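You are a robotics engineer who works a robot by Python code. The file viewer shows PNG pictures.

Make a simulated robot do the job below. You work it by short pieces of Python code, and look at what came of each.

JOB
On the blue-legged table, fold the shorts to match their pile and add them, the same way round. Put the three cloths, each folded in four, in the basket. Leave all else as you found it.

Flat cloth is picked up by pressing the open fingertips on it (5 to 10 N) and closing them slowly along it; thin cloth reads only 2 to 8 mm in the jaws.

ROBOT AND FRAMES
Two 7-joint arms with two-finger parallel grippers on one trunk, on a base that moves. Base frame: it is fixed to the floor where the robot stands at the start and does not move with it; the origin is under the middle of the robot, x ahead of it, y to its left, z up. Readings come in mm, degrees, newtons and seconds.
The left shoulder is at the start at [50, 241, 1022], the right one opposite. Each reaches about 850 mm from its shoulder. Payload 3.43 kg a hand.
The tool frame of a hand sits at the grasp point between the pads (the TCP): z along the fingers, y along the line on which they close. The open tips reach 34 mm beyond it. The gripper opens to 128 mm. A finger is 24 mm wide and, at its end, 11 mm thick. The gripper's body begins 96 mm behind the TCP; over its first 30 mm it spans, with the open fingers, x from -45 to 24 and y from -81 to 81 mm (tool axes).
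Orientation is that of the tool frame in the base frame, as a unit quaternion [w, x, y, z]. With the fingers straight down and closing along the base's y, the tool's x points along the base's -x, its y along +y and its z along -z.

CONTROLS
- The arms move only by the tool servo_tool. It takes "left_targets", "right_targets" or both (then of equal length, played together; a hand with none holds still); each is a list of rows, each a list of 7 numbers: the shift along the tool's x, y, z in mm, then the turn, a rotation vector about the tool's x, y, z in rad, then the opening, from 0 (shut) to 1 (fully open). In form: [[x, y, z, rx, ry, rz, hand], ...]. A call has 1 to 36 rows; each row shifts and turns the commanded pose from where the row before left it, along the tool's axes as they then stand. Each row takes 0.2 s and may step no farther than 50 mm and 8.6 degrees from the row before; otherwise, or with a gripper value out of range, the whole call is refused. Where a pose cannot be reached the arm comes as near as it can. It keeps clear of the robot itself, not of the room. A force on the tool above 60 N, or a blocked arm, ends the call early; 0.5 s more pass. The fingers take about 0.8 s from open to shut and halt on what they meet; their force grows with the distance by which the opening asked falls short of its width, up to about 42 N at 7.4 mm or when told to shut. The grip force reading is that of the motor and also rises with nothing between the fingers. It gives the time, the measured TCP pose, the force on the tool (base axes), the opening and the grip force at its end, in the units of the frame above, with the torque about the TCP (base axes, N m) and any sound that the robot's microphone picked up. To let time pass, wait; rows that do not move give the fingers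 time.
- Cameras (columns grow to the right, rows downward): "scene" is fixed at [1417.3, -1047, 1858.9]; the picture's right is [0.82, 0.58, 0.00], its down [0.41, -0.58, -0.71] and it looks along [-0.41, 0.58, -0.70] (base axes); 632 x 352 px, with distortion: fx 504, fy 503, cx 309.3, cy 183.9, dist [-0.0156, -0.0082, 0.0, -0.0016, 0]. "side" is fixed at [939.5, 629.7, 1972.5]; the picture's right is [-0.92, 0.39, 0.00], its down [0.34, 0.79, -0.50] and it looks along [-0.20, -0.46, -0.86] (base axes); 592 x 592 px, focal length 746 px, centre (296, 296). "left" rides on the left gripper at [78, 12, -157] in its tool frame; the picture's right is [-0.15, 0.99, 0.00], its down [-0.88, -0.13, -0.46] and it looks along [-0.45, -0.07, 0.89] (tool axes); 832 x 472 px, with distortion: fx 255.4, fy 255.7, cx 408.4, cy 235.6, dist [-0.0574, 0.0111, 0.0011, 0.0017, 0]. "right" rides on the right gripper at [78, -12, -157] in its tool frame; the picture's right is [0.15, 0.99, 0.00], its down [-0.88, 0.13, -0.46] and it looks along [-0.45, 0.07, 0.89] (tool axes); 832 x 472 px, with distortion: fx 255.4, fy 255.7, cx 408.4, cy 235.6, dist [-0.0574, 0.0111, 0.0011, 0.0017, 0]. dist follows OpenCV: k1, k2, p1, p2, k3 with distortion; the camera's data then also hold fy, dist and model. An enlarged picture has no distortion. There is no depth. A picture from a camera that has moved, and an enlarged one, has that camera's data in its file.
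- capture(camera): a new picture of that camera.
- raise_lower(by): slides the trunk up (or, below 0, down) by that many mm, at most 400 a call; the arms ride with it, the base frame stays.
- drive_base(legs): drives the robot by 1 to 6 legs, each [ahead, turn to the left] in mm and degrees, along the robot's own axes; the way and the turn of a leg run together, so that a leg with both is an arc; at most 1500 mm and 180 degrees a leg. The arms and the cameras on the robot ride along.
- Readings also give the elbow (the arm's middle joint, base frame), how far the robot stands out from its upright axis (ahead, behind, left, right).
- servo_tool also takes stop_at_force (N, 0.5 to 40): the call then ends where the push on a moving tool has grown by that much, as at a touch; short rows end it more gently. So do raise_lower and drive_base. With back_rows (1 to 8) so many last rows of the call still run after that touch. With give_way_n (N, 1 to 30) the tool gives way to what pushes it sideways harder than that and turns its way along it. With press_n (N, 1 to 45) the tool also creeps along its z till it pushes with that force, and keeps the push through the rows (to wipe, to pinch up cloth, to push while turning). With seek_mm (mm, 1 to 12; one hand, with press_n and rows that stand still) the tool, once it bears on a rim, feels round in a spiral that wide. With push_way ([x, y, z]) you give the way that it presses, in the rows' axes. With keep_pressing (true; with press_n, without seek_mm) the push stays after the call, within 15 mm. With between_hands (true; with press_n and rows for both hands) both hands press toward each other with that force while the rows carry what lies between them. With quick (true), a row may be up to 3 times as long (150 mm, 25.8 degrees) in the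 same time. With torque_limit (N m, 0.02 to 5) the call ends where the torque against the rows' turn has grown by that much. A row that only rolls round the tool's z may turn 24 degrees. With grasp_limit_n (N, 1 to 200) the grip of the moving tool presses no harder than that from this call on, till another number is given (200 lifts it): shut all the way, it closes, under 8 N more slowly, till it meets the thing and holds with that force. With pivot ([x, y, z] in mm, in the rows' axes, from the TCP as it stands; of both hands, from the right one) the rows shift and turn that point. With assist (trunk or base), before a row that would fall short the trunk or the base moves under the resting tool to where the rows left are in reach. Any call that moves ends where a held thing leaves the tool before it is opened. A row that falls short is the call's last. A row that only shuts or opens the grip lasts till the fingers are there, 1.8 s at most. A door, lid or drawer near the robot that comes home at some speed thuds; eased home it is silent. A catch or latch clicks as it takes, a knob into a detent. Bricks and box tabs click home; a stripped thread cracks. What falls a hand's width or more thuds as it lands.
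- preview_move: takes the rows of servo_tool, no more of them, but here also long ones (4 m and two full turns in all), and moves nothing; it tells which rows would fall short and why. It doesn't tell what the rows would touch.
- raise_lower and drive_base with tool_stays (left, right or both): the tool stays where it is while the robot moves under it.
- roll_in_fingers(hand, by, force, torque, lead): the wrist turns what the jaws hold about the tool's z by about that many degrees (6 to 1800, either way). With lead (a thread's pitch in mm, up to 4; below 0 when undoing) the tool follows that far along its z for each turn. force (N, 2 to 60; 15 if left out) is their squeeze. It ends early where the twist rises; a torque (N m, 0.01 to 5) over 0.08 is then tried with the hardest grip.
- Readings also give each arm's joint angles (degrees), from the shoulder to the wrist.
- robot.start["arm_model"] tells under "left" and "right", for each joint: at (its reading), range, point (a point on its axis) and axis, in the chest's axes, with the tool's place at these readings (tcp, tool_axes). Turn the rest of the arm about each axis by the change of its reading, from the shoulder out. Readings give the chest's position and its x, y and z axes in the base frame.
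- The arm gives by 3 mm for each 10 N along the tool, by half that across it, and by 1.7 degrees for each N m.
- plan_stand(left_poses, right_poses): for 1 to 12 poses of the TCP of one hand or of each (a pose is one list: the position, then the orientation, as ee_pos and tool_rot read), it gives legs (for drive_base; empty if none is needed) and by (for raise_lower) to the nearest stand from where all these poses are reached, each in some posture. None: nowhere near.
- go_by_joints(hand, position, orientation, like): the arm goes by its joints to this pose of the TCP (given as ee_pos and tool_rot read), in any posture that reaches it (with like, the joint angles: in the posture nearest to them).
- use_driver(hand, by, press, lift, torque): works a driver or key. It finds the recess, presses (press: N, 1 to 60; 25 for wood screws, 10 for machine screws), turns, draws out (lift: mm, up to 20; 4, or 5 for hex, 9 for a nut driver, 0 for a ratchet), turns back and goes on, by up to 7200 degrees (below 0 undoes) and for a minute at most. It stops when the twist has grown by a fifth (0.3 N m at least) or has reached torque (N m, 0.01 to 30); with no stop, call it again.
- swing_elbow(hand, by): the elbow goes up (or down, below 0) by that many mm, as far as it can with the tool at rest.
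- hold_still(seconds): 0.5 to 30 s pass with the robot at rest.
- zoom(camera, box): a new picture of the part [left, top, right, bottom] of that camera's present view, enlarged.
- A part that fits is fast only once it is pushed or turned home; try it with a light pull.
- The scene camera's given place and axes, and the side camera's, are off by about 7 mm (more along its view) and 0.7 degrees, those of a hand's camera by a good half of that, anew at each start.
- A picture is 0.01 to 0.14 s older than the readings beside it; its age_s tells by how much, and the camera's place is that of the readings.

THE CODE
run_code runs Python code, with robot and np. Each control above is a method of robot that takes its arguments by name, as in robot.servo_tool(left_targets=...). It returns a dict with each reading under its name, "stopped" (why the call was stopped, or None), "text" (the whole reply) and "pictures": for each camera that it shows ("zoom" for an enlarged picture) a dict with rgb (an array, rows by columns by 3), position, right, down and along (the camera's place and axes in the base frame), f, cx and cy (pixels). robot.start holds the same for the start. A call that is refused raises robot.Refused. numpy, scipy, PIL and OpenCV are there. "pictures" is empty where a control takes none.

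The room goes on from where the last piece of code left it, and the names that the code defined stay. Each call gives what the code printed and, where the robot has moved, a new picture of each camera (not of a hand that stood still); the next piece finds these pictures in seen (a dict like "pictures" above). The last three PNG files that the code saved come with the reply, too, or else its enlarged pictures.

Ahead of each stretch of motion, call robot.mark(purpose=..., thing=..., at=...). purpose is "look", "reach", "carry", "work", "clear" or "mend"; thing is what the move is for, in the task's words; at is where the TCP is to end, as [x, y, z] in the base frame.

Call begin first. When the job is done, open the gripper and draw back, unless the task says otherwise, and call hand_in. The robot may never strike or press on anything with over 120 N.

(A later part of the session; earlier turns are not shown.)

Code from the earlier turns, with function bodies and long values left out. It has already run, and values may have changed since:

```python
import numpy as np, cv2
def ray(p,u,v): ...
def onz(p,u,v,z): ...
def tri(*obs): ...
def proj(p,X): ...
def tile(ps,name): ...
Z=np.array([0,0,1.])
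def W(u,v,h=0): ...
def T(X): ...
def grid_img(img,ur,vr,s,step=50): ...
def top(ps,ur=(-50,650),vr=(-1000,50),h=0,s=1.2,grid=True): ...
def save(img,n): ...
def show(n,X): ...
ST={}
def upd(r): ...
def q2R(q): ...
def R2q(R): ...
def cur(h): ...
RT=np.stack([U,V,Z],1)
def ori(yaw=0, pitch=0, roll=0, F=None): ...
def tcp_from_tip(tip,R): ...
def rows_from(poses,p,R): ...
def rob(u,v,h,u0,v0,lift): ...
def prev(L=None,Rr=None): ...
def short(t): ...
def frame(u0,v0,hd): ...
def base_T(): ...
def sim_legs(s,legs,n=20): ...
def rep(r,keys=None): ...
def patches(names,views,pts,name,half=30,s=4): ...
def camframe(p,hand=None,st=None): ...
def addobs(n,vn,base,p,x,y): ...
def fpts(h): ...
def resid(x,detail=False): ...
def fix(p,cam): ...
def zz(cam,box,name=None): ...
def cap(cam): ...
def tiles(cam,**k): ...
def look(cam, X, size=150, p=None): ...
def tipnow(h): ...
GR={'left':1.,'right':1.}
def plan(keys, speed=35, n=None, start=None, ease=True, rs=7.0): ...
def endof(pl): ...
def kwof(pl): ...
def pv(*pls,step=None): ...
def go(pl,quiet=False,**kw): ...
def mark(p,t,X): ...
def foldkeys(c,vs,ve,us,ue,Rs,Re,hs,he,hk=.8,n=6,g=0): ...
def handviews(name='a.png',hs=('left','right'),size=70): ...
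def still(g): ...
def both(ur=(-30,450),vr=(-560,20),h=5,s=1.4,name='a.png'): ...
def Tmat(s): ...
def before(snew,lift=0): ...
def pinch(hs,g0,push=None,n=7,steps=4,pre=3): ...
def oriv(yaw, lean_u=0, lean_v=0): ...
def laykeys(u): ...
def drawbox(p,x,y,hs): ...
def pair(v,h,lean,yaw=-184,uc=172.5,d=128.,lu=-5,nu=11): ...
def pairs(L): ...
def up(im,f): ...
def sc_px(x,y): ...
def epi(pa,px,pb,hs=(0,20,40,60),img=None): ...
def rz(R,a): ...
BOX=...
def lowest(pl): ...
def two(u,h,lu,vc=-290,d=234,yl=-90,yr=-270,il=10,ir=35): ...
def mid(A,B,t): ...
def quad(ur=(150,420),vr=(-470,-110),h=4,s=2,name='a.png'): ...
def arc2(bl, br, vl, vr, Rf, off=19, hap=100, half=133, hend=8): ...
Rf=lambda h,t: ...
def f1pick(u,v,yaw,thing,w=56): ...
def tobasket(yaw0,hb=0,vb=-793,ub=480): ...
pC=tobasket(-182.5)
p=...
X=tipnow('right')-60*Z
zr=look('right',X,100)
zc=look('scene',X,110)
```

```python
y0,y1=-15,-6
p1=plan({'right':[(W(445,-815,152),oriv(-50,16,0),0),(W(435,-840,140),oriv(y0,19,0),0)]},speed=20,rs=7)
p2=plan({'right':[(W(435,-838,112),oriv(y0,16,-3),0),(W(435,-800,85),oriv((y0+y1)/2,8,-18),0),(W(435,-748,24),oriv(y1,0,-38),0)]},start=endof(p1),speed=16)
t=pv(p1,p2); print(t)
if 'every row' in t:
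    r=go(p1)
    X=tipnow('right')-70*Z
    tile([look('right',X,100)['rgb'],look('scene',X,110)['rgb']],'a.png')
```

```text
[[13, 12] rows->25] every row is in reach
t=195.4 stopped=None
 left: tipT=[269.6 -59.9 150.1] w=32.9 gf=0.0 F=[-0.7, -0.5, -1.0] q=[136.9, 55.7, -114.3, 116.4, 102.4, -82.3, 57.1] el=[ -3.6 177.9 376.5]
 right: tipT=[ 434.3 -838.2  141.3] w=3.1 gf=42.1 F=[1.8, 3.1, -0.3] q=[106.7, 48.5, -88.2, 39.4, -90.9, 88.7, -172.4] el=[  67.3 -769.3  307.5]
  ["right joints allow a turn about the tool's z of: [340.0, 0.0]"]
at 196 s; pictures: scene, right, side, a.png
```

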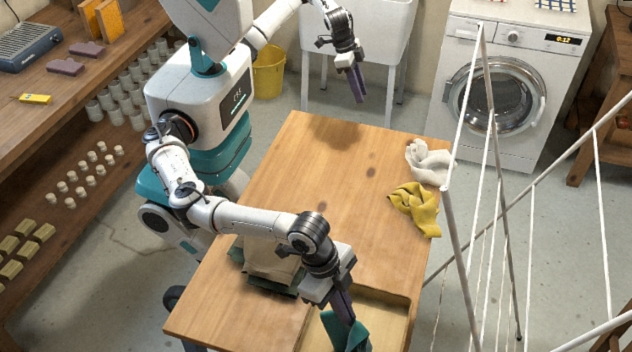

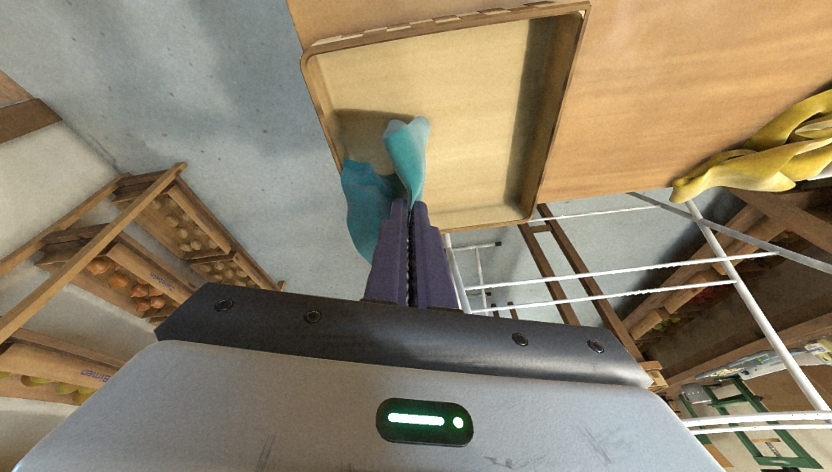

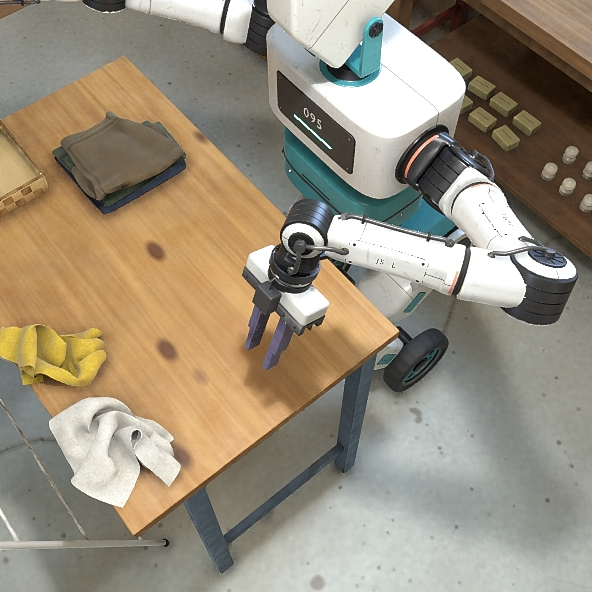

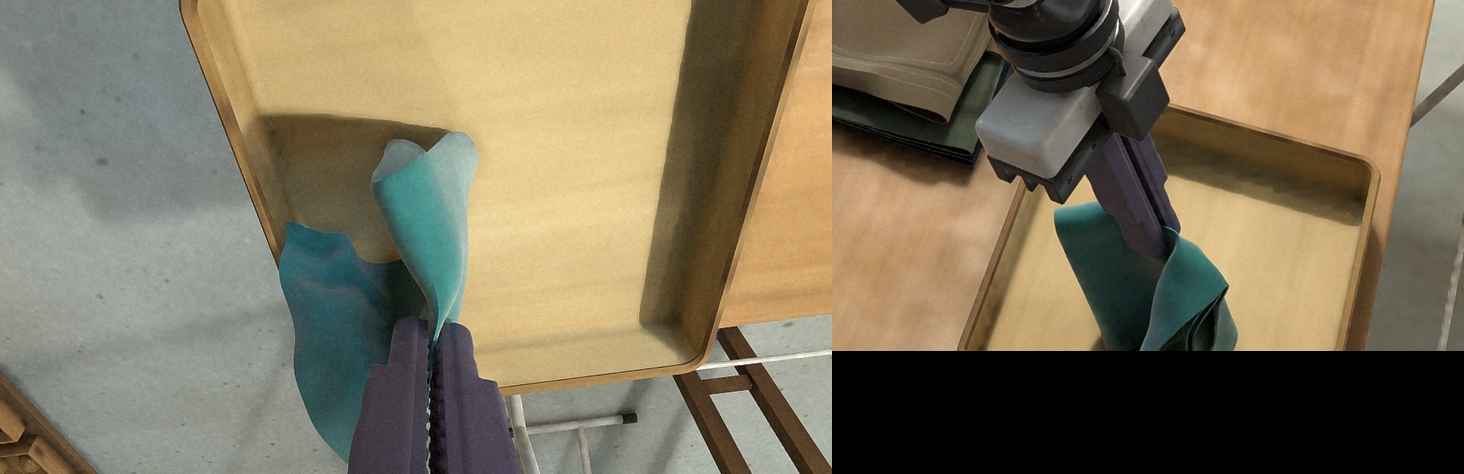

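```python
p2=plan({'right':[(W(440,-832,112),oriv(y0,15,-3),0),(W(444,-795,88),oriv((y0+y1)/2,7,-18),0),(W(444,-742,26),oriv(y1,0,-38),0)]},speed=16)
t=pv(p2); print(t)
if 'every row' in t:
    r=go(p2)
    X=W(440,-795,15)
    tile([look('right',X,100)['rgb'],look('scene',X,110)['rgb']],'a.png')
```

```text
[[12] rows->12] right hand would fall short: row 2 (row 2: joint 7 at its end ; short by 8.0 mm and 1.0 degrees; another posture of the arm reaches the last pose)
at 196 s; pictures: scene, side
```

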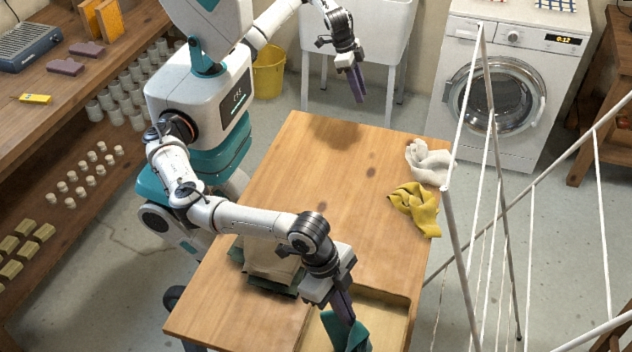

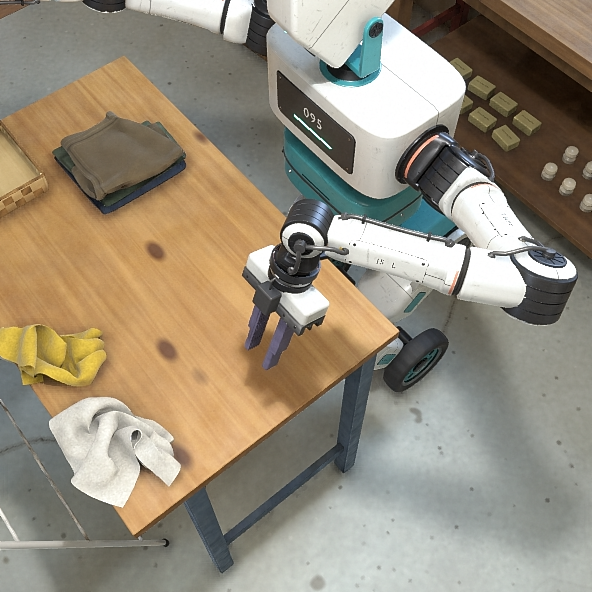

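```python
p2=plan({'right':[(W(438,-832,112),oriv(-20,16,-3),0),(W(442,-795,88),oriv(-14,8,-18),0),(W(442,-742,26),oriv(-8,0,-38),0)]},speed=16)
t=pv(p2); print(t)
if 'every row' in t:
    r=go(p2)
    X=W(440,-795,15)
    tile([look('right',X,100)['rgb'],look('scene',X,110)['rgb']],'a.png')
```

```text
[[12] rows->12] every row is in reach
t=199.1 stopped=None
 left: tipT=[269.7 -60.  150. ] w=32.9 gf=0.1 F=[-0.5, 0.6, -1.6] q=[136.9, 55.7, -114.3, 116.4, 102.4, -82.3, 57.1] el=[ -3.6 177.9 376.5]
 right: tipT=[ 442.  -742.3   25.4] w=2.8 gf=41.6 F=[-0.8, 1.4, -0.5] q=[95.3, 21.6, -107.3, 40.9, -111.3, 95.8, -154.5] el=[ 151.4 -647.2  264.5]
  ["right joints allow a turn about the tool's z of: [330.0, -20.0]"]
at 199 s; pictures: scene, right, side, a.png
```

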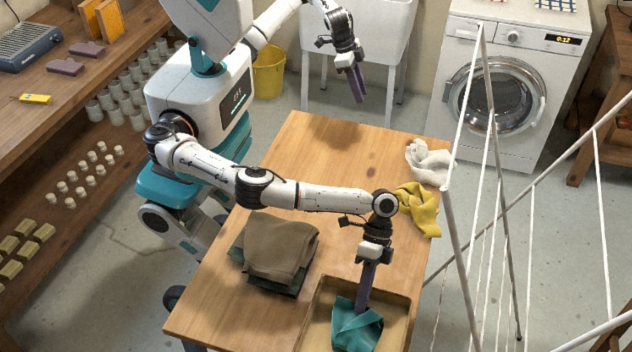

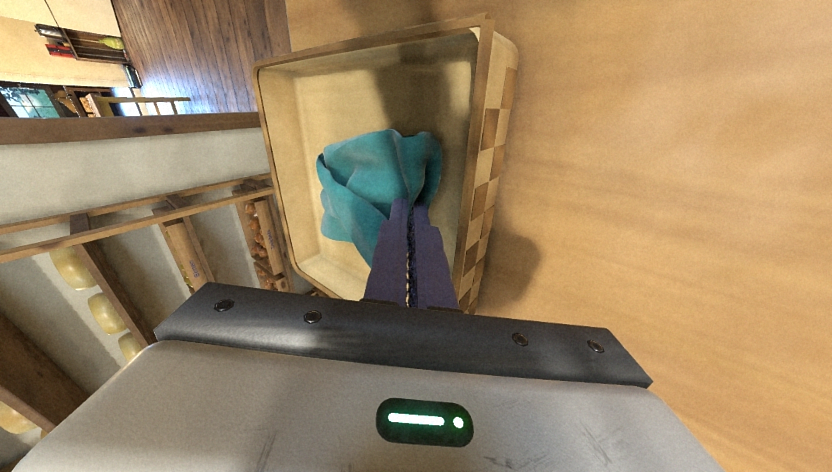

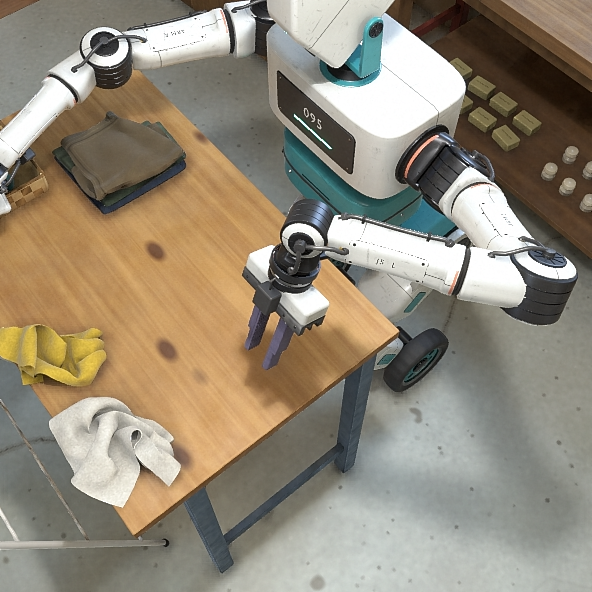

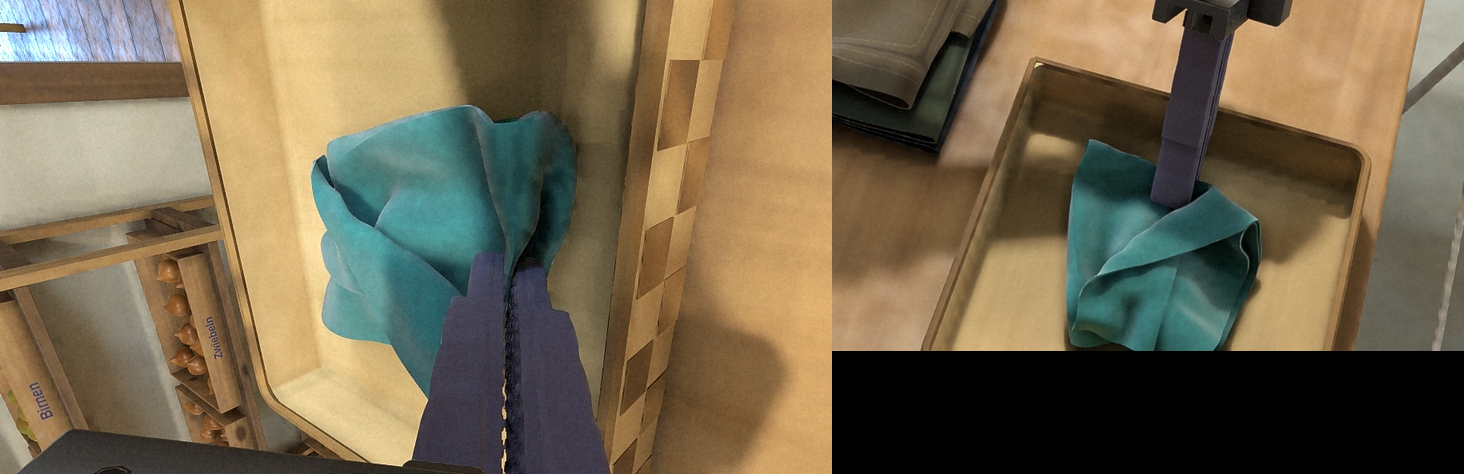

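```python
g=18/128
p,R,_=cur('right'); y,z=R[:,1],R[:,2]
p0={'right':[(p-3*y,R,g),(p-4*y,R,g),(p-4*y,R,g),(p-4*y,R,g)]}
e=(p-4*y+34*z,R,g)
p1=plan({'right':[(e[0]-35*z,R,g),(W(440,-745,110),oriv(-40,18,-15),.25),(W(445,-790,120),oriv(-75,25,0),.45)]},start={'right':e},speed=22)
pl={'right':p0['right']+p1['right']}
t=pv(pl); print(t)
if 'every row' in t:
    mark('clear','teal cloth',pl['right'][-1][0]); r=go(pl)
    X=W(440,-795,15); zr=look('right',X,85); zc=look('scene',X,100)
    tile([zr['rgb'],zc['rgb']],'a.png')
    ur=(320,560);vr=(-920,-670); save(top(tiles('right',ur=ur,vr=vr),ur=ur,vr=vr,h=15,s=3),'b.png')
```

```text
[[21] rows->21] every row is in reach
t=203.7 stopped=None
 left: tipT=[269.6 -60.  150.1] w=32.9 gf=0.1 F=[-0.2, 0.4, 0.2] q=[136.9, 55.7, -114.3, 116.4, 102.4, -82.3, 57.1] el=[ -3.6 177.9 376.5]
 right: tipT=[ 445.1 -790.1  119.9] w=56.0 gf=0.0 F=[-1.8, 2.1, -0.1] q=[101.1, 56.3, -84.2, 61.8, -93.9, 81.0, -99.7] el=[  41.3 -797.1  281.5]
  ["right joints allow a turn about the tool's z of: [270.0, -70.0]"]
at 204 s; pictures: scene, right, side, a.png, b.png
```

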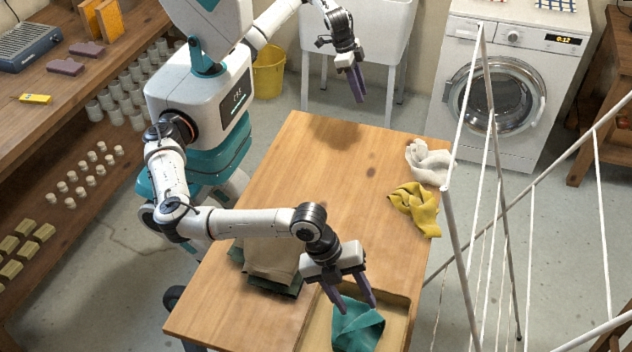

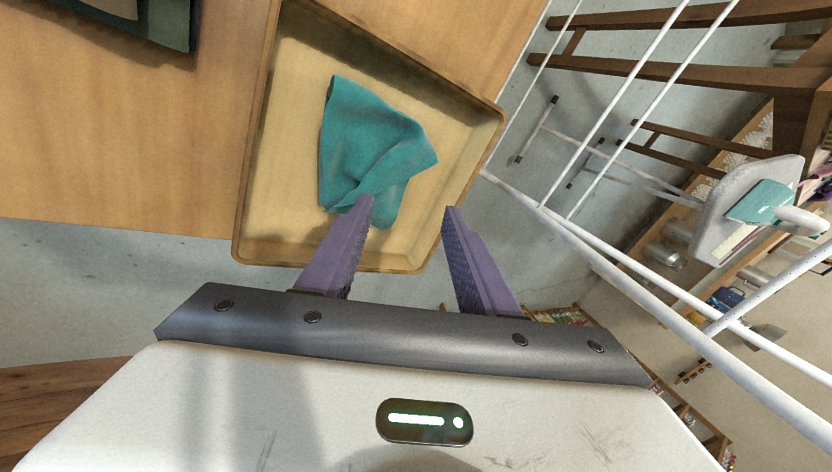

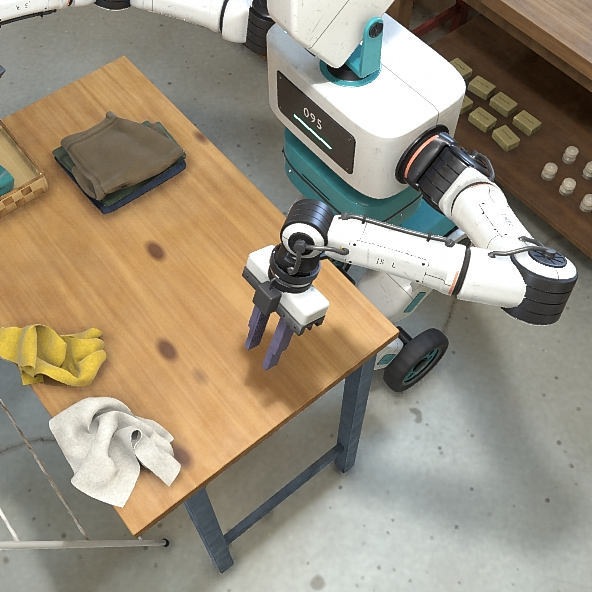

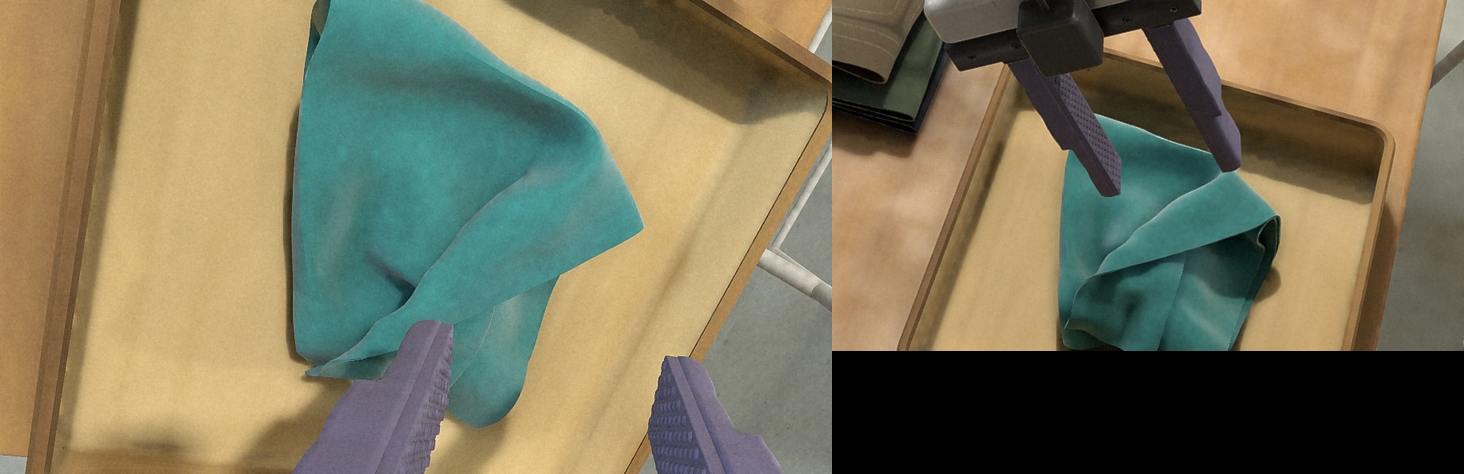

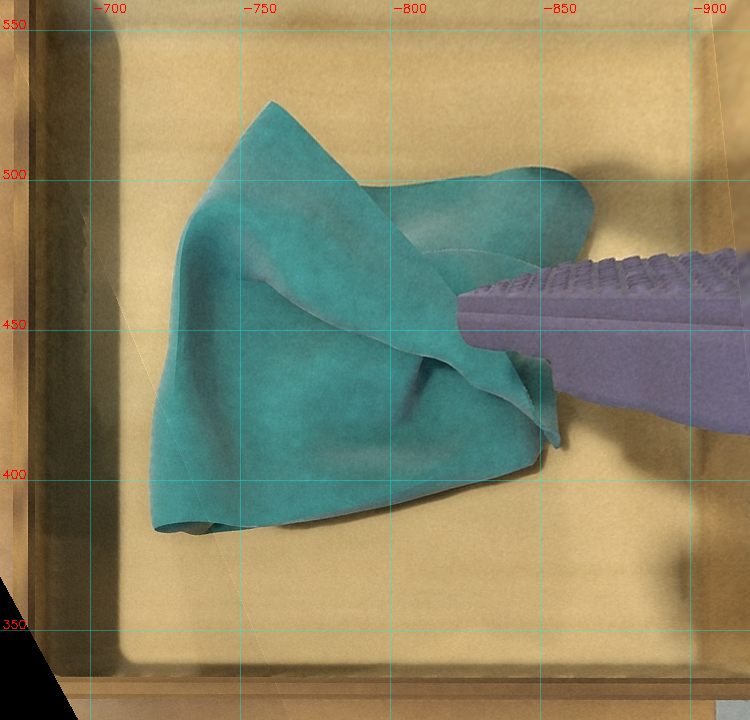

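```python
X=W(420,-848,18); zr=look('right',X,35); zc=look('scene',X,40)
im=epi(zr,proj(zr,W(411,-855,15)),zc,hs=(5,15,25,35))
tile([zr['rgb'],up(im,1.35)],'a.png'); print(proj(zr,W(411,-855,15)))
```

```text
[367.5 257.4]
at 204 s; pictures: a.png
```

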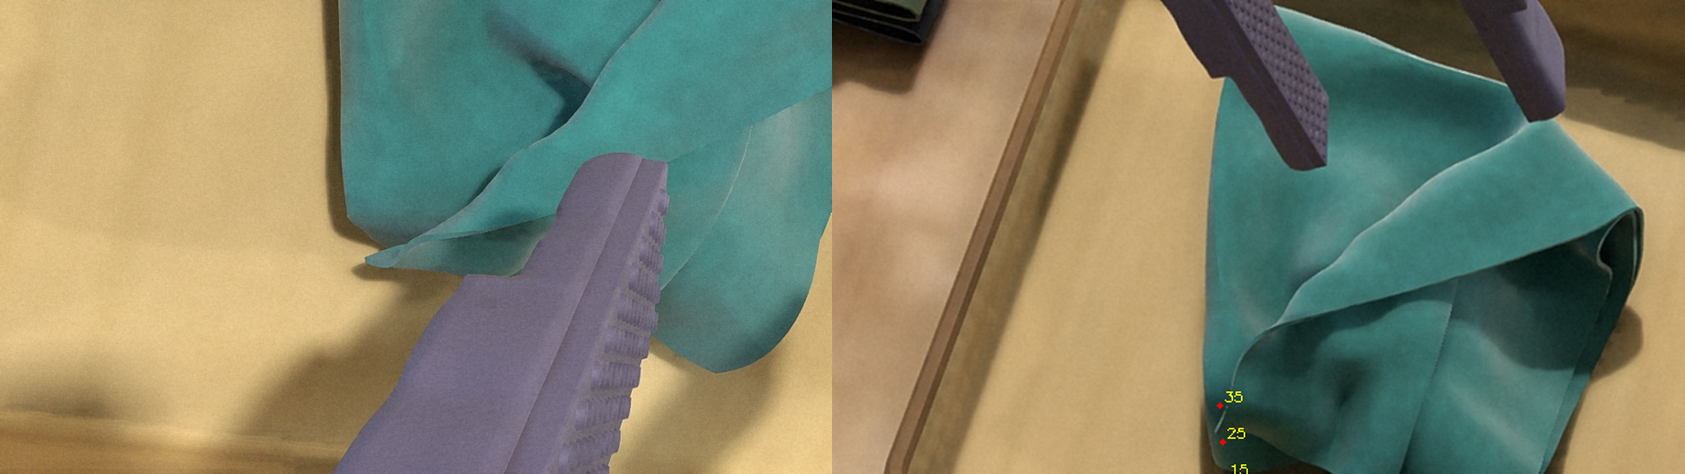

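```python
def scp(x,y): return ((x-832)/1.35,y/1.35)
X,e=tri((zr,365,260),(zc,*scp(1215,432))); print('corner',T(X),e); XC=X
def curve_tri(pa,ca,pb,cb,n=40):
    # match polyline ca (in pa) against polyline cb (in pb) by least ray distance
    cb=np.array(cb,float); t=np.linspace(0,len(cb)-1,n*len(cb)); pts=np.stack([np.interp(t,range(len(cb)),cb[:,i]) for i in(0,1)],1)
    for a in ca:
        o,d=ray(pa,*a); best=None
        for b in pts:
            o2,d2=ray(pb,*b); nn=np.cross(d,d2); e=abs((o2-o)@nn)/np.linalg.norm(nn)
            if best is None or e<best[0]: best=(e,b)
        X,e=tri((pa,*a),(pb,*best[1])); print(a,T(X),e)
print('upper'); curve_tri(zr,[(400,247),(430,237),(470,233),(550,217)],zc,[scp(*p) for p in[(1215,432),(1230,395),(1238,360),(1255,338),(1285,322),(1370,302)]])
print('lower'); curve_tri(zr,[(400,268),(440,272),(465,275)],zc,[scp(*p) for p in[(1215,432),(1245,440),(1290,462),(1320,474)]])
```

```text
corner [ 406.4 -849.    28.2] [0.6, 0.6]
upper
(400, 247) [ 407.7 -837.4   43.2] [0.0, 0.0]
(430, 237) [ 410.2 -831.5   49.2] [0.0, 0.0]
(470, 233) [ 415.  -827.5   53.1] [0.0, 0.0]
(550, 217) [ 426.2 -820.6   55.6] [0.0, 0.0]
lower
(400, 268) [ 413.4 -849.1   28.4] [0.0, 0.0]
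(440, 272) [ 421.2 -849.3   26.6] [0.0, 0.0]
(465, 275) [ 426.2 -849.6   25.5] [0.0, 0.0]
at 204 s; pictures: none, as the robot has not moved
```

```python
def oriz(z,y,xhint):
    z=RT@np.array(z,float); z/=np.linalg.norm(z); y=RT@np.array(y,float); y-=z*(y@z); y/=np.linalg.norm(y); x=np.cross(y,z)
    if x@(RT@np.array(xhint,float))<0: x,y=-x,-y
    return np.stack([x,y,z],1)
Rg=oriz((0.78,-0.3,-0.55),(0.08,-0.78,0.62),(0,0,1)); print(RT.T@Rg)
g=18/128; tip=W(421,-845.5,32)
pl=plan({'right':[(tip-70*Rg[:,2]+25*Z,mid(cur('right')[1],Rg,.8),g),(tip-30*Rg[:,2],Rg,g),(tip,Rg,g)]},speed=20)
t=pv(pl); print(t,lowest(pl))
if 'every row' in t:
    mark('mend','teal cloth',pl['right'][-1][0]); r=go(pl)
    tile([look('right',tip,40)['rgb'],look('scene',tip,45)['rgb']],'a.png')
```

```text
[[ 0.6  0.1  0.8]
 [ 0.5 -0.8 -0.3]
 [ 0.6  0.6 -0.5]]
[[16] rows->16] every row is in reach {'right': 29}
t=207.4 stopped=None
 left: tipT=[269.6 -59.9 150.1] w=32.9 gf=0.0 F=[-1.0, 0.5, 0.0] q=[137.0, 55.7, -114.2, 116.3, 102.5, -82.4, 57.0] el=[ -3.6 177.9 375.5]
 right: tipT=[ 420.7 -844.7   32.2] w=16.8 gf=0.1 F=[-0.6, 0.9, 1.1] q=[86.4, 80.3, -97.2, 101.4, -145.1, 44.8, 23.2] el=[ -72.  -852.1  235.5]
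  ["right joints allow a turn about the tool's z of: [150.0, -200.0]"]
at 207 s; pictures: scene, right, side, a.png
```

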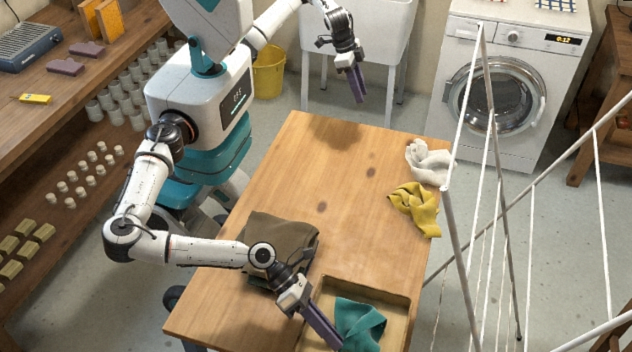

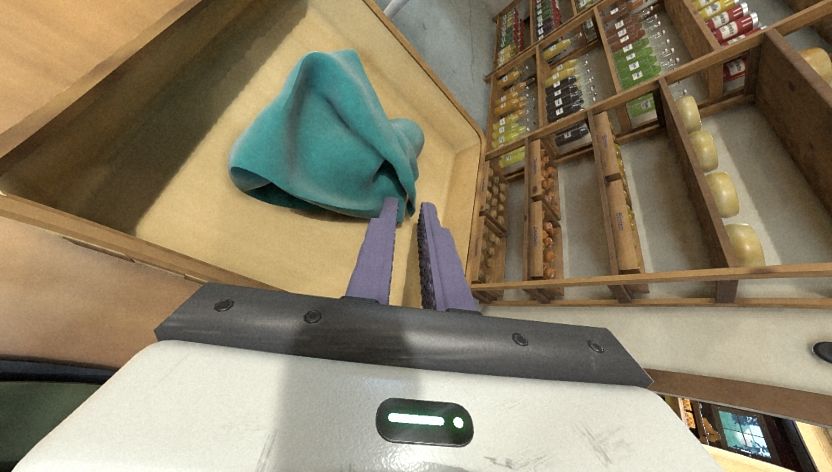

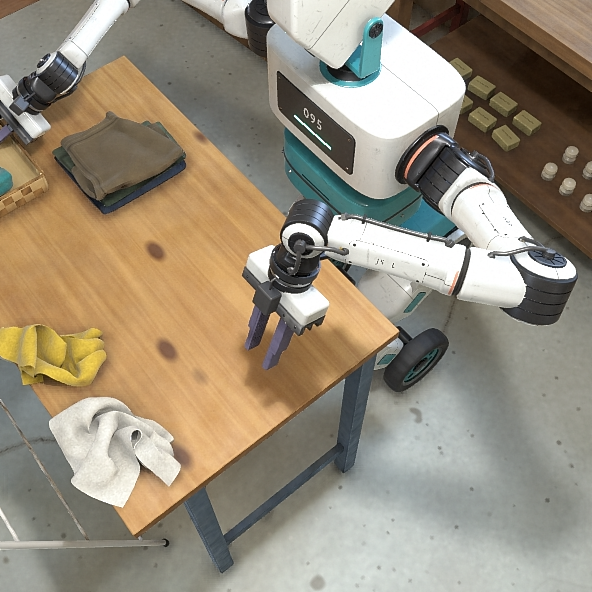

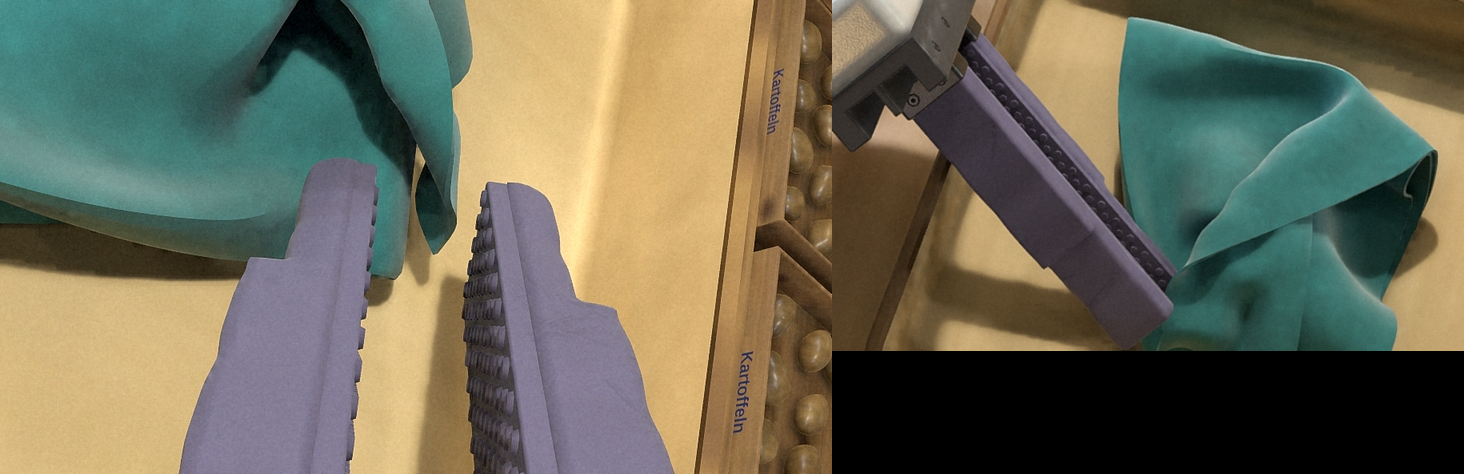

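```python
import time
print(GR, tipnow('left'), tipnow('right'), base_T())
```

```text
{'left': np.float64(0.25), 'right': np.float64(0.140625)} [793.5 143.6 927.6] [1161.2 -565.9  809.7] [-193.2 -311.5   -0.3]
at 207 s; pictures: none, as the robot has not moved
```

```python
print(T(tipnow('right')), RT.T@cur('right')[1])
ps=cap('scene'); pd=cap('side'); pr=cap('right')
save(ps['rgb'],'a_scene.png') if False else None
```

```text
[ 420.7 -844.7   32.2] [[ 0.6  0.1  0.8]
 [ 0.5 -0.8 -0.3]
 [ 0.6  0.6 -0.5]]
at 207 s; pictures: none, as the robot has not moved
```

```python
X=tipnow('right')
tile([look('right',X,70)['rgb']],'a.png')
tile([look('side',X,130)['rgb'],look('scene',X,130)['rgb']],'b.png')
tile([up(pd['rgb'],1.3),up(ps['rgb'],1.3)],'c.png')
```

```text
at 207 s; pictures: a.png, b.png, c.png
```

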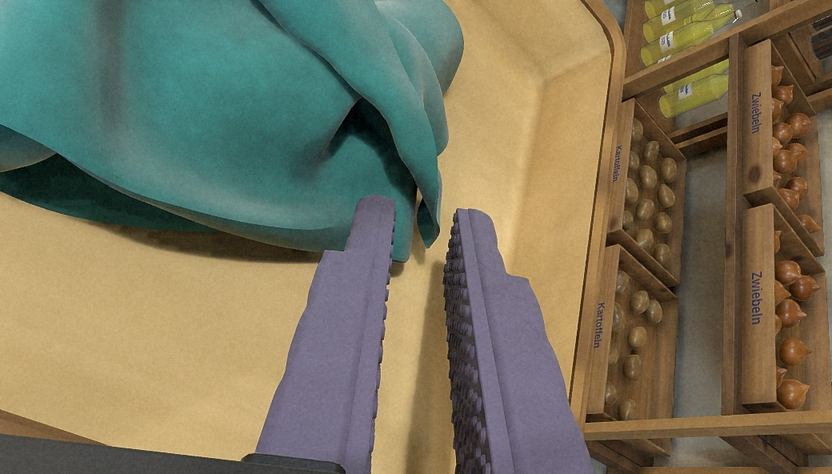

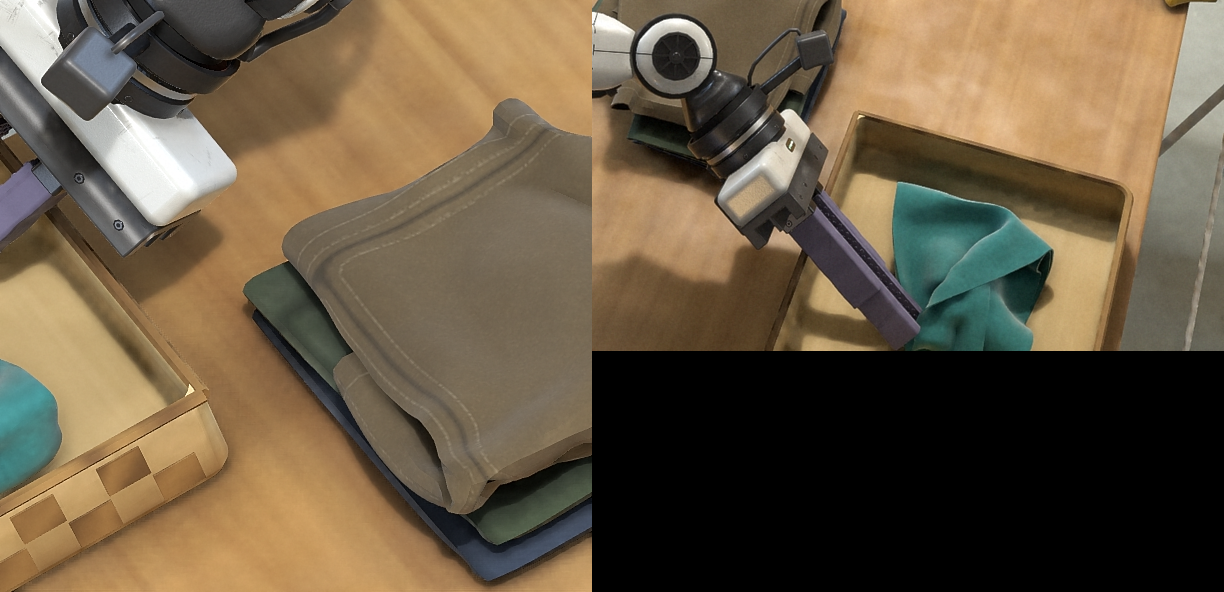

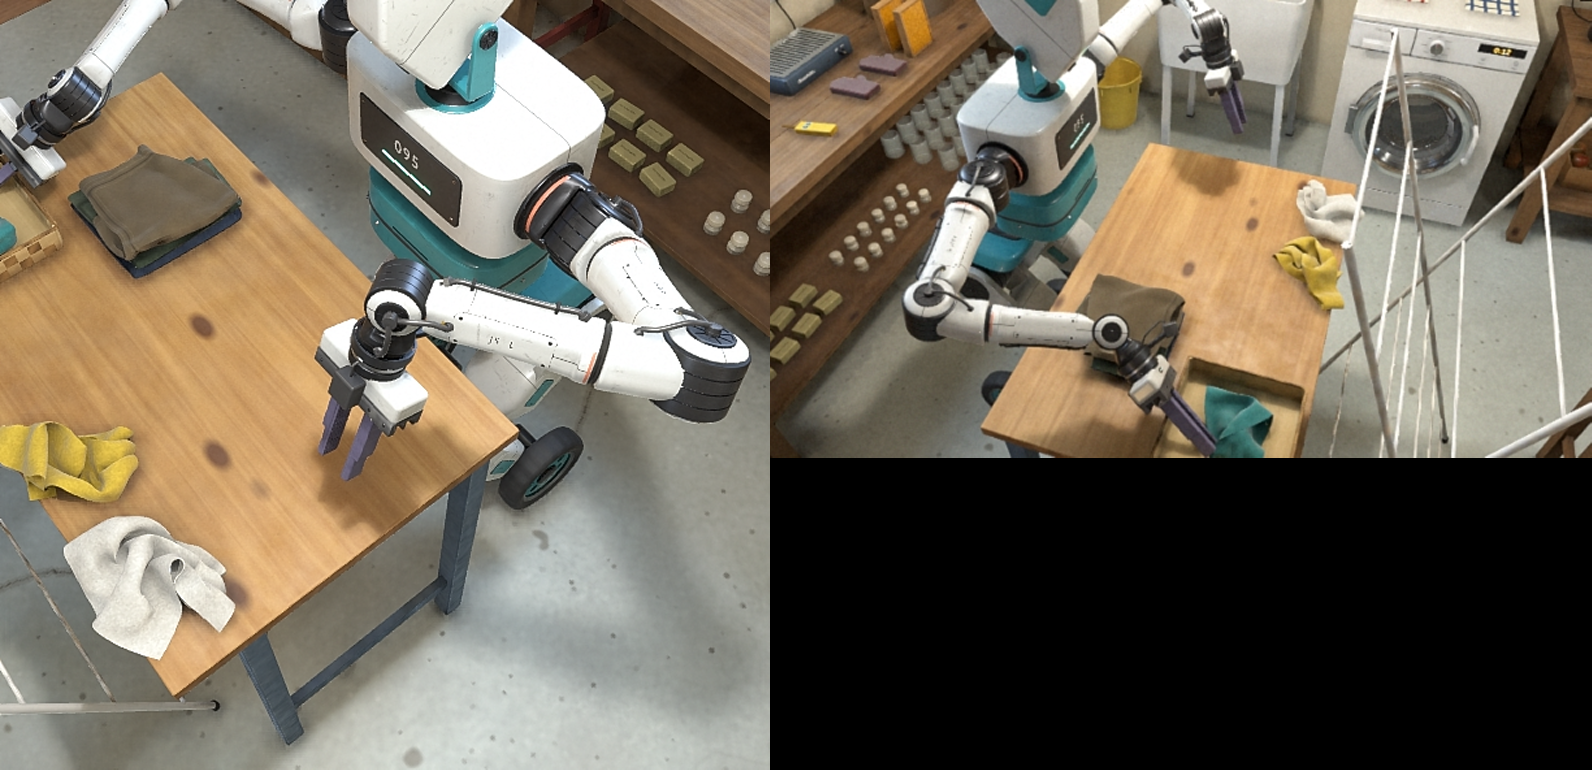

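```python
X=tipnow('right')
a=look('right',X,70); b=look('scene',X,60)
save(up(b['rgb'],2),'a.png')
p,R,g=cur('right')
for px in [(428,248),(440,228),(418,215),(440,160),(412,175)]:
    o,d=ray(a,*px)
    s=''
    for x in (12,6,0,-6,-12):
        t=(x-(o-p)@R[:,0])/(d@R[:,0]); Y=o+t*d
        s+=f"  x={x}: tool={np.round(R.T@(Y-p),0)} sc={np.round(proj(b,Y)*2)}"
    print(px,s)
```

```text
(428, 248)   x=12: tool=[12.  1.  0.] sc=[571. 458.]  x=6: tool=[ 6.  2. 14.] sc=[596. 538.]  x=0: tool=[-0.  3. 29.] sc=[620. 617.]  x=-6: tool=[-6.  4. 43.] sc=[645. 696.]  x=-12: tool=[-12.   5.  58.] sc=[670. 775.]
(440, 228)   x=12: tool=[12.  4. 15.] sc=[622. 528.]  x=6: tool=[ 6.  6. 31.] sc=[651. 614.]  x=0: tool=[-0.  7. 47.] sc=[681. 700.]  x=-6: tool=[-6.  9. 62.] sc=[711. 786.]  x=-12: tool=[-12.  10.  78.] sc=[740. 872.]
(418, 215)   x=12: tool=[12. -2. 23.] sc=[650. 544.]  x=6: tool=[ 6. -1. 39.] sc=[683. 632.]  x=0: tool=[ 0. -0. 56.] sc=[715. 719.]  x=-6: tool=[-6.  1. 72.] sc=[747. 805.]  x=-12: tool=[-12.   2.  89.] sc=[779. 892.]
(440, 160)   x=12: tool=[12.  6. 84.] sc=[859. 810.]  x=6: tool=[  6.   8. 106.] sc=[910. 922.]  x=0: tool=[  0.   9. 128.] sc=[ 962. 1035.]  x=-6: tool=[ -6.  11. 150.] sc=[1014. 1147.]  x=-12: tool=[-12.  13. 172.] sc=[1066. 1260.]
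(412, 175)   x=12: tool=[12. -4. 60.] sc=[779. 689.]  x=6: tool=[ 6. -3. 80.] sc=[823. 790.]  x=0: tool=[  0.  -3. 100.] sc=[867. 890.]  x=-6: tool=[ -6.  -2. 120.] sc=[911. 990.]  x=-12: tool=[-12.  -1. 140.] sc=[ 955. 1089.]
at 207 s; pictures: a.png
```

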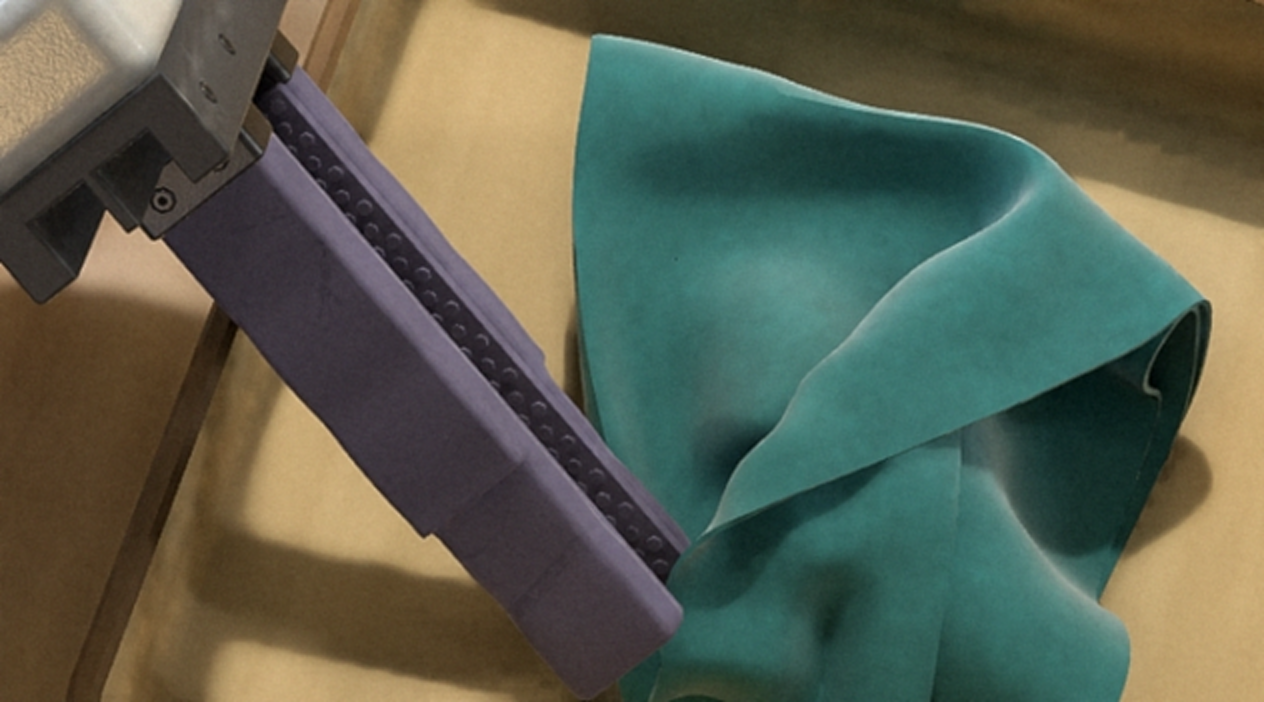

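```python
p,R,g=cur('right')
tgt=tipnow('right')+R@np.array([4,1.5,7.])
print(T(tgt))
mark('mend','teal cloth',tcp_from_tip(tgt,R))
r=rep(robot.servo_tool(right_targets=[[2,.75,3.5,0,0,0,GR['right']],[2,.75,3.5,0,0,0,GR['right']],still(0.1),still(0)]))
GR['right']=0
X=tipnow('right')
tile([look('right',X,70)['rgb'],look('scene',X,60)['rgb']],'a.png')
```

```text
[ 428.8 -845.8   31.6]
t=209.6 stopped=None
 left: tipT=[269.6 -59.9 150. ] w=32.9 gf=0.0 F=[-1.0, 0.3, 0.1] q=[137.0, 55.7, -114.2, 116.3, 102.5, -82.4, 57.0] el=[ -3.6 177.9 375.5]
 right: tipT=[ 428.7 -846.4   31.1] w=1.4 gf=41.6 F=[-0.7, 0.9, 2.5] q=[86.2, 78.9, -96.9, 99.3, -144.6, 44.3, 22.6] el=[ -65.1 -850.   234.5]
at 210 s; pictures: scene, right, side, a.png
```

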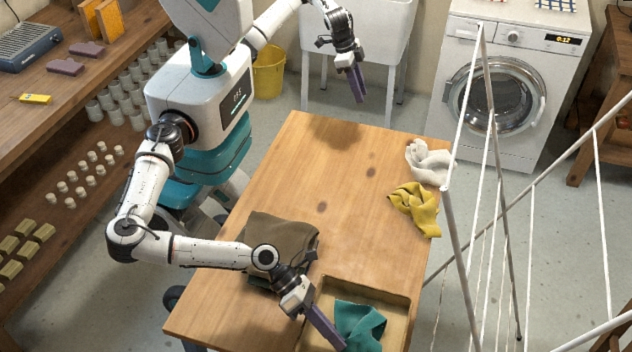

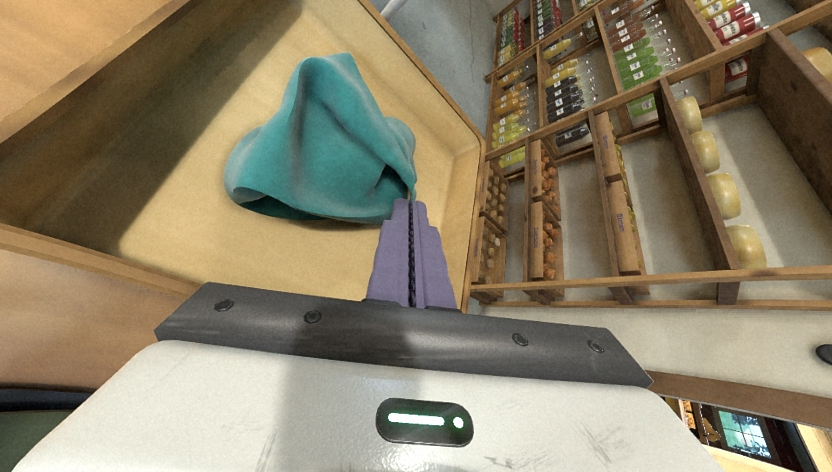

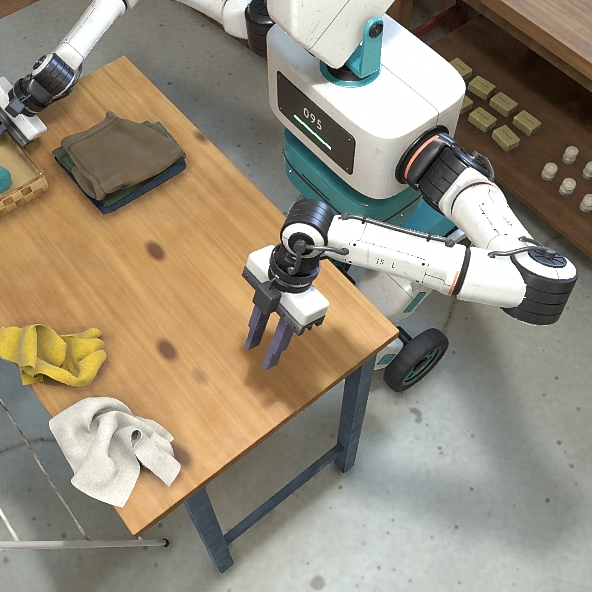

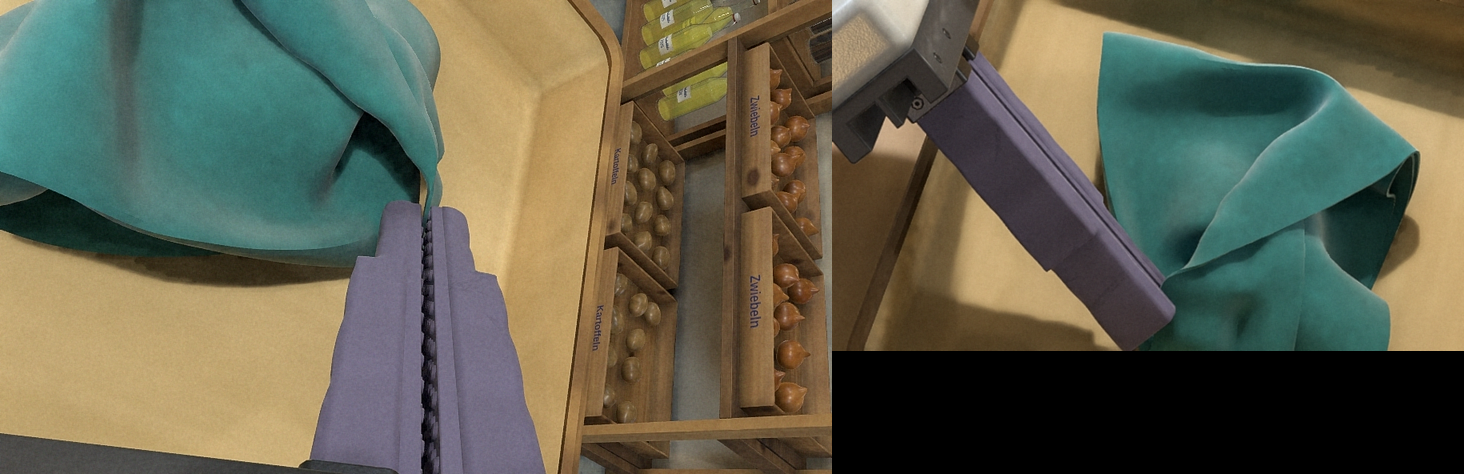

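```python
from scipy.optimize import fsolve
R0r=cur('right')[1]
Rh=oriv(-90,45,10)
pl1=plan({'right':[(W(432,-835,130),mid(R0r,Rh,.1),0),(W(425,-790,400),mid(R0r,Rh,.35),0),(W(390,-640,455),mid(R0r,Rh,.6),0),(W(287,-290,455),Rh,0)]},speed=40)
print(pv(pl1))
s0=base_T()
def f(x): 
    e=sim_legs(s0,[[-190,14],[0,-x[0]],[x[1],x[0]-14-s0[2]]])[-1]; return [e[0]+190,e[1]+480]
x=fsolve(f,[55,235]); legs=[[-190,14],[0,-round(x[0],1)],[round(x[1]),round(x[0]-14-s0[2],1)]]
print(legs, sim_legs(s0,legs)[[20,40,60]])
print(BOX)
print(ST.keys())
```

```text
[[25] rows->25] every row is in reach
[[-190, 14], [0, np.float64(-88.5)], [259, np.float64(74.8)]] [[-381.5 -333.7   13.7]
 [-381.5 -333.7  -74.8]
 [-190.  -480.1    0. ]]
[[ -45  -81  -96]
 [ -45  -81 -140]
 [ -45   81  -96]
 [ -45   81 -140]
 [  24  -81  -96]
 [  24  -81 -140]
 [  24   81  -96]
 [  24   81 -140]
 [  60  -30 -135]
 [  60  -30 -185]
 [  60   30 -135]
 [  60   30 -185]
 [ 105  -30 -135]
 [ 105  -30 -185]
 [ 105   30 -135]
 [ 105   30 -185]]
dict_keys(['stopped', 'time_s', 'left_ee_pos', 'left_tool_rot', 'left_contact_force', 'left_torque', 'left_width', 'left_gripper_force', 'left_joint angles', 'left_elbow', 'right_ee_pos', 'right_tool_rot', 'right_contact_force', 'right_torque', 'right_width', 'right_gripper_force', 'right_joint angles', 'right_elbow', 'trunk travel left (down, up)', 'robot x, y, heading', 'stands out', 'chest position', 'chest axes', "left joints allow a turn about the tool's z of", "right joints allow a turn about the tool's z of", 'left_mean force', 'right_mean force', 'stopped in row 7 (left hand)'])
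at 210 s; pictures: scene, side
```

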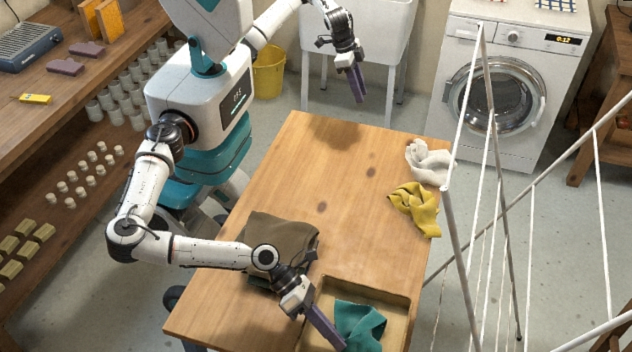

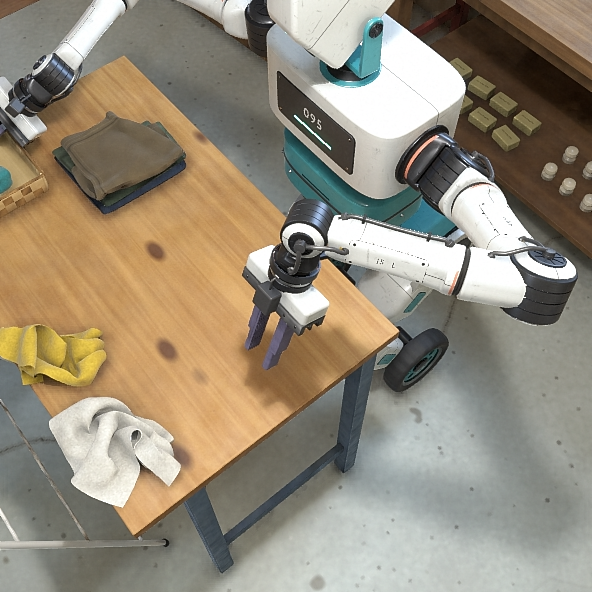

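```python
def pk(u,v,h,lu,rot=0,d=98,il=12,ir=12,g=0):
    # two hands side by side, closing along u (rot=0); rot turns the pair about the vertical
    a=np.radians(rot); e=np.array([-np.sin(a),np.cos(a)])*d/2
    return {'left':(W(u+e[0],v+e[1],h),rz(oriv(-90,lu,-il),rot),g),'right':(W(u-e[0],v-e[1],h),rz(oriv(-90,lu,ir),rot),g)}
def hull(k):
    return {h:np.array([T(x) for x in tcp_from_tip(t,R)+BOX@R.T]) for h,(t,R,g) in k.items()}
k=pk(385,-793,24,42)
for h,v in hull(k).items(): print(h,v[np.argsort(v[:,2])[:4]])
for snew in ([-190,-480,-20],[-190,-480,-25],[-190,-520,-20],[-190,-450,-25]):
    b=before(np.array(snew,float))
    L=[pk(400,-700,230,20),pk(490,-793,150,35),pk(490,-793,125,40),pk(440,-793,60,42),pk(385,-793,24,42),pk(330,-793,100,40)]
    P={h:[b(*x[h]) for x in L] for h in('left','right')}
    pl={h:[(tcp_from_tip(t,R),R,g) for t,R,g in P[h]] for h in P}
    # go there by a neutral pose
    n0=pk(250,-330,230,20)
    pl={h:[(tcp_from_tip(*n0[h][:2]),n0[h][1],0)]+pl[h] for h in pl}
    pl['right']=[pl1['right'][12]]+pl['right']; pl['left']=[(*cur('left')[:2],0)]+pl['left']
    print(snew,pv(pl))
```

```text
left [[ 237.8 -711.7   60.5]
 [ 237.8 -779.2   74.8]
 [ 208.4 -704.9   92.5]
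 [ 249.6 -619.4  105.4]]
right [[ 237.8 -894.8   56.1]
 [ 237.8 -827.3   70.5]
 [ 208.4 -901.6   88.1]
 [ 208.4 -834.1  102.5]]
[-190, -480, -20] [[8] rows->8] every row is in reach
[-190, -480, -25] [[8] rows->8] right hand would fall short: row 4 (row 4: the arm is stretched; short by 26.0 mm and 2.0 degrees; another posture of the arm reaches the last pose)
[-190, -520, -20] [[8] rows->8] every row is in reach
[-190, -450, -25] [[8] rows->8] right hand would fall short: row 4 (row 4: the arm is stretched; short by 76.0 mm and 7.0 degrees; another posture of the arm reaches the last pose)
at 210 s; pictures: scene, side
```

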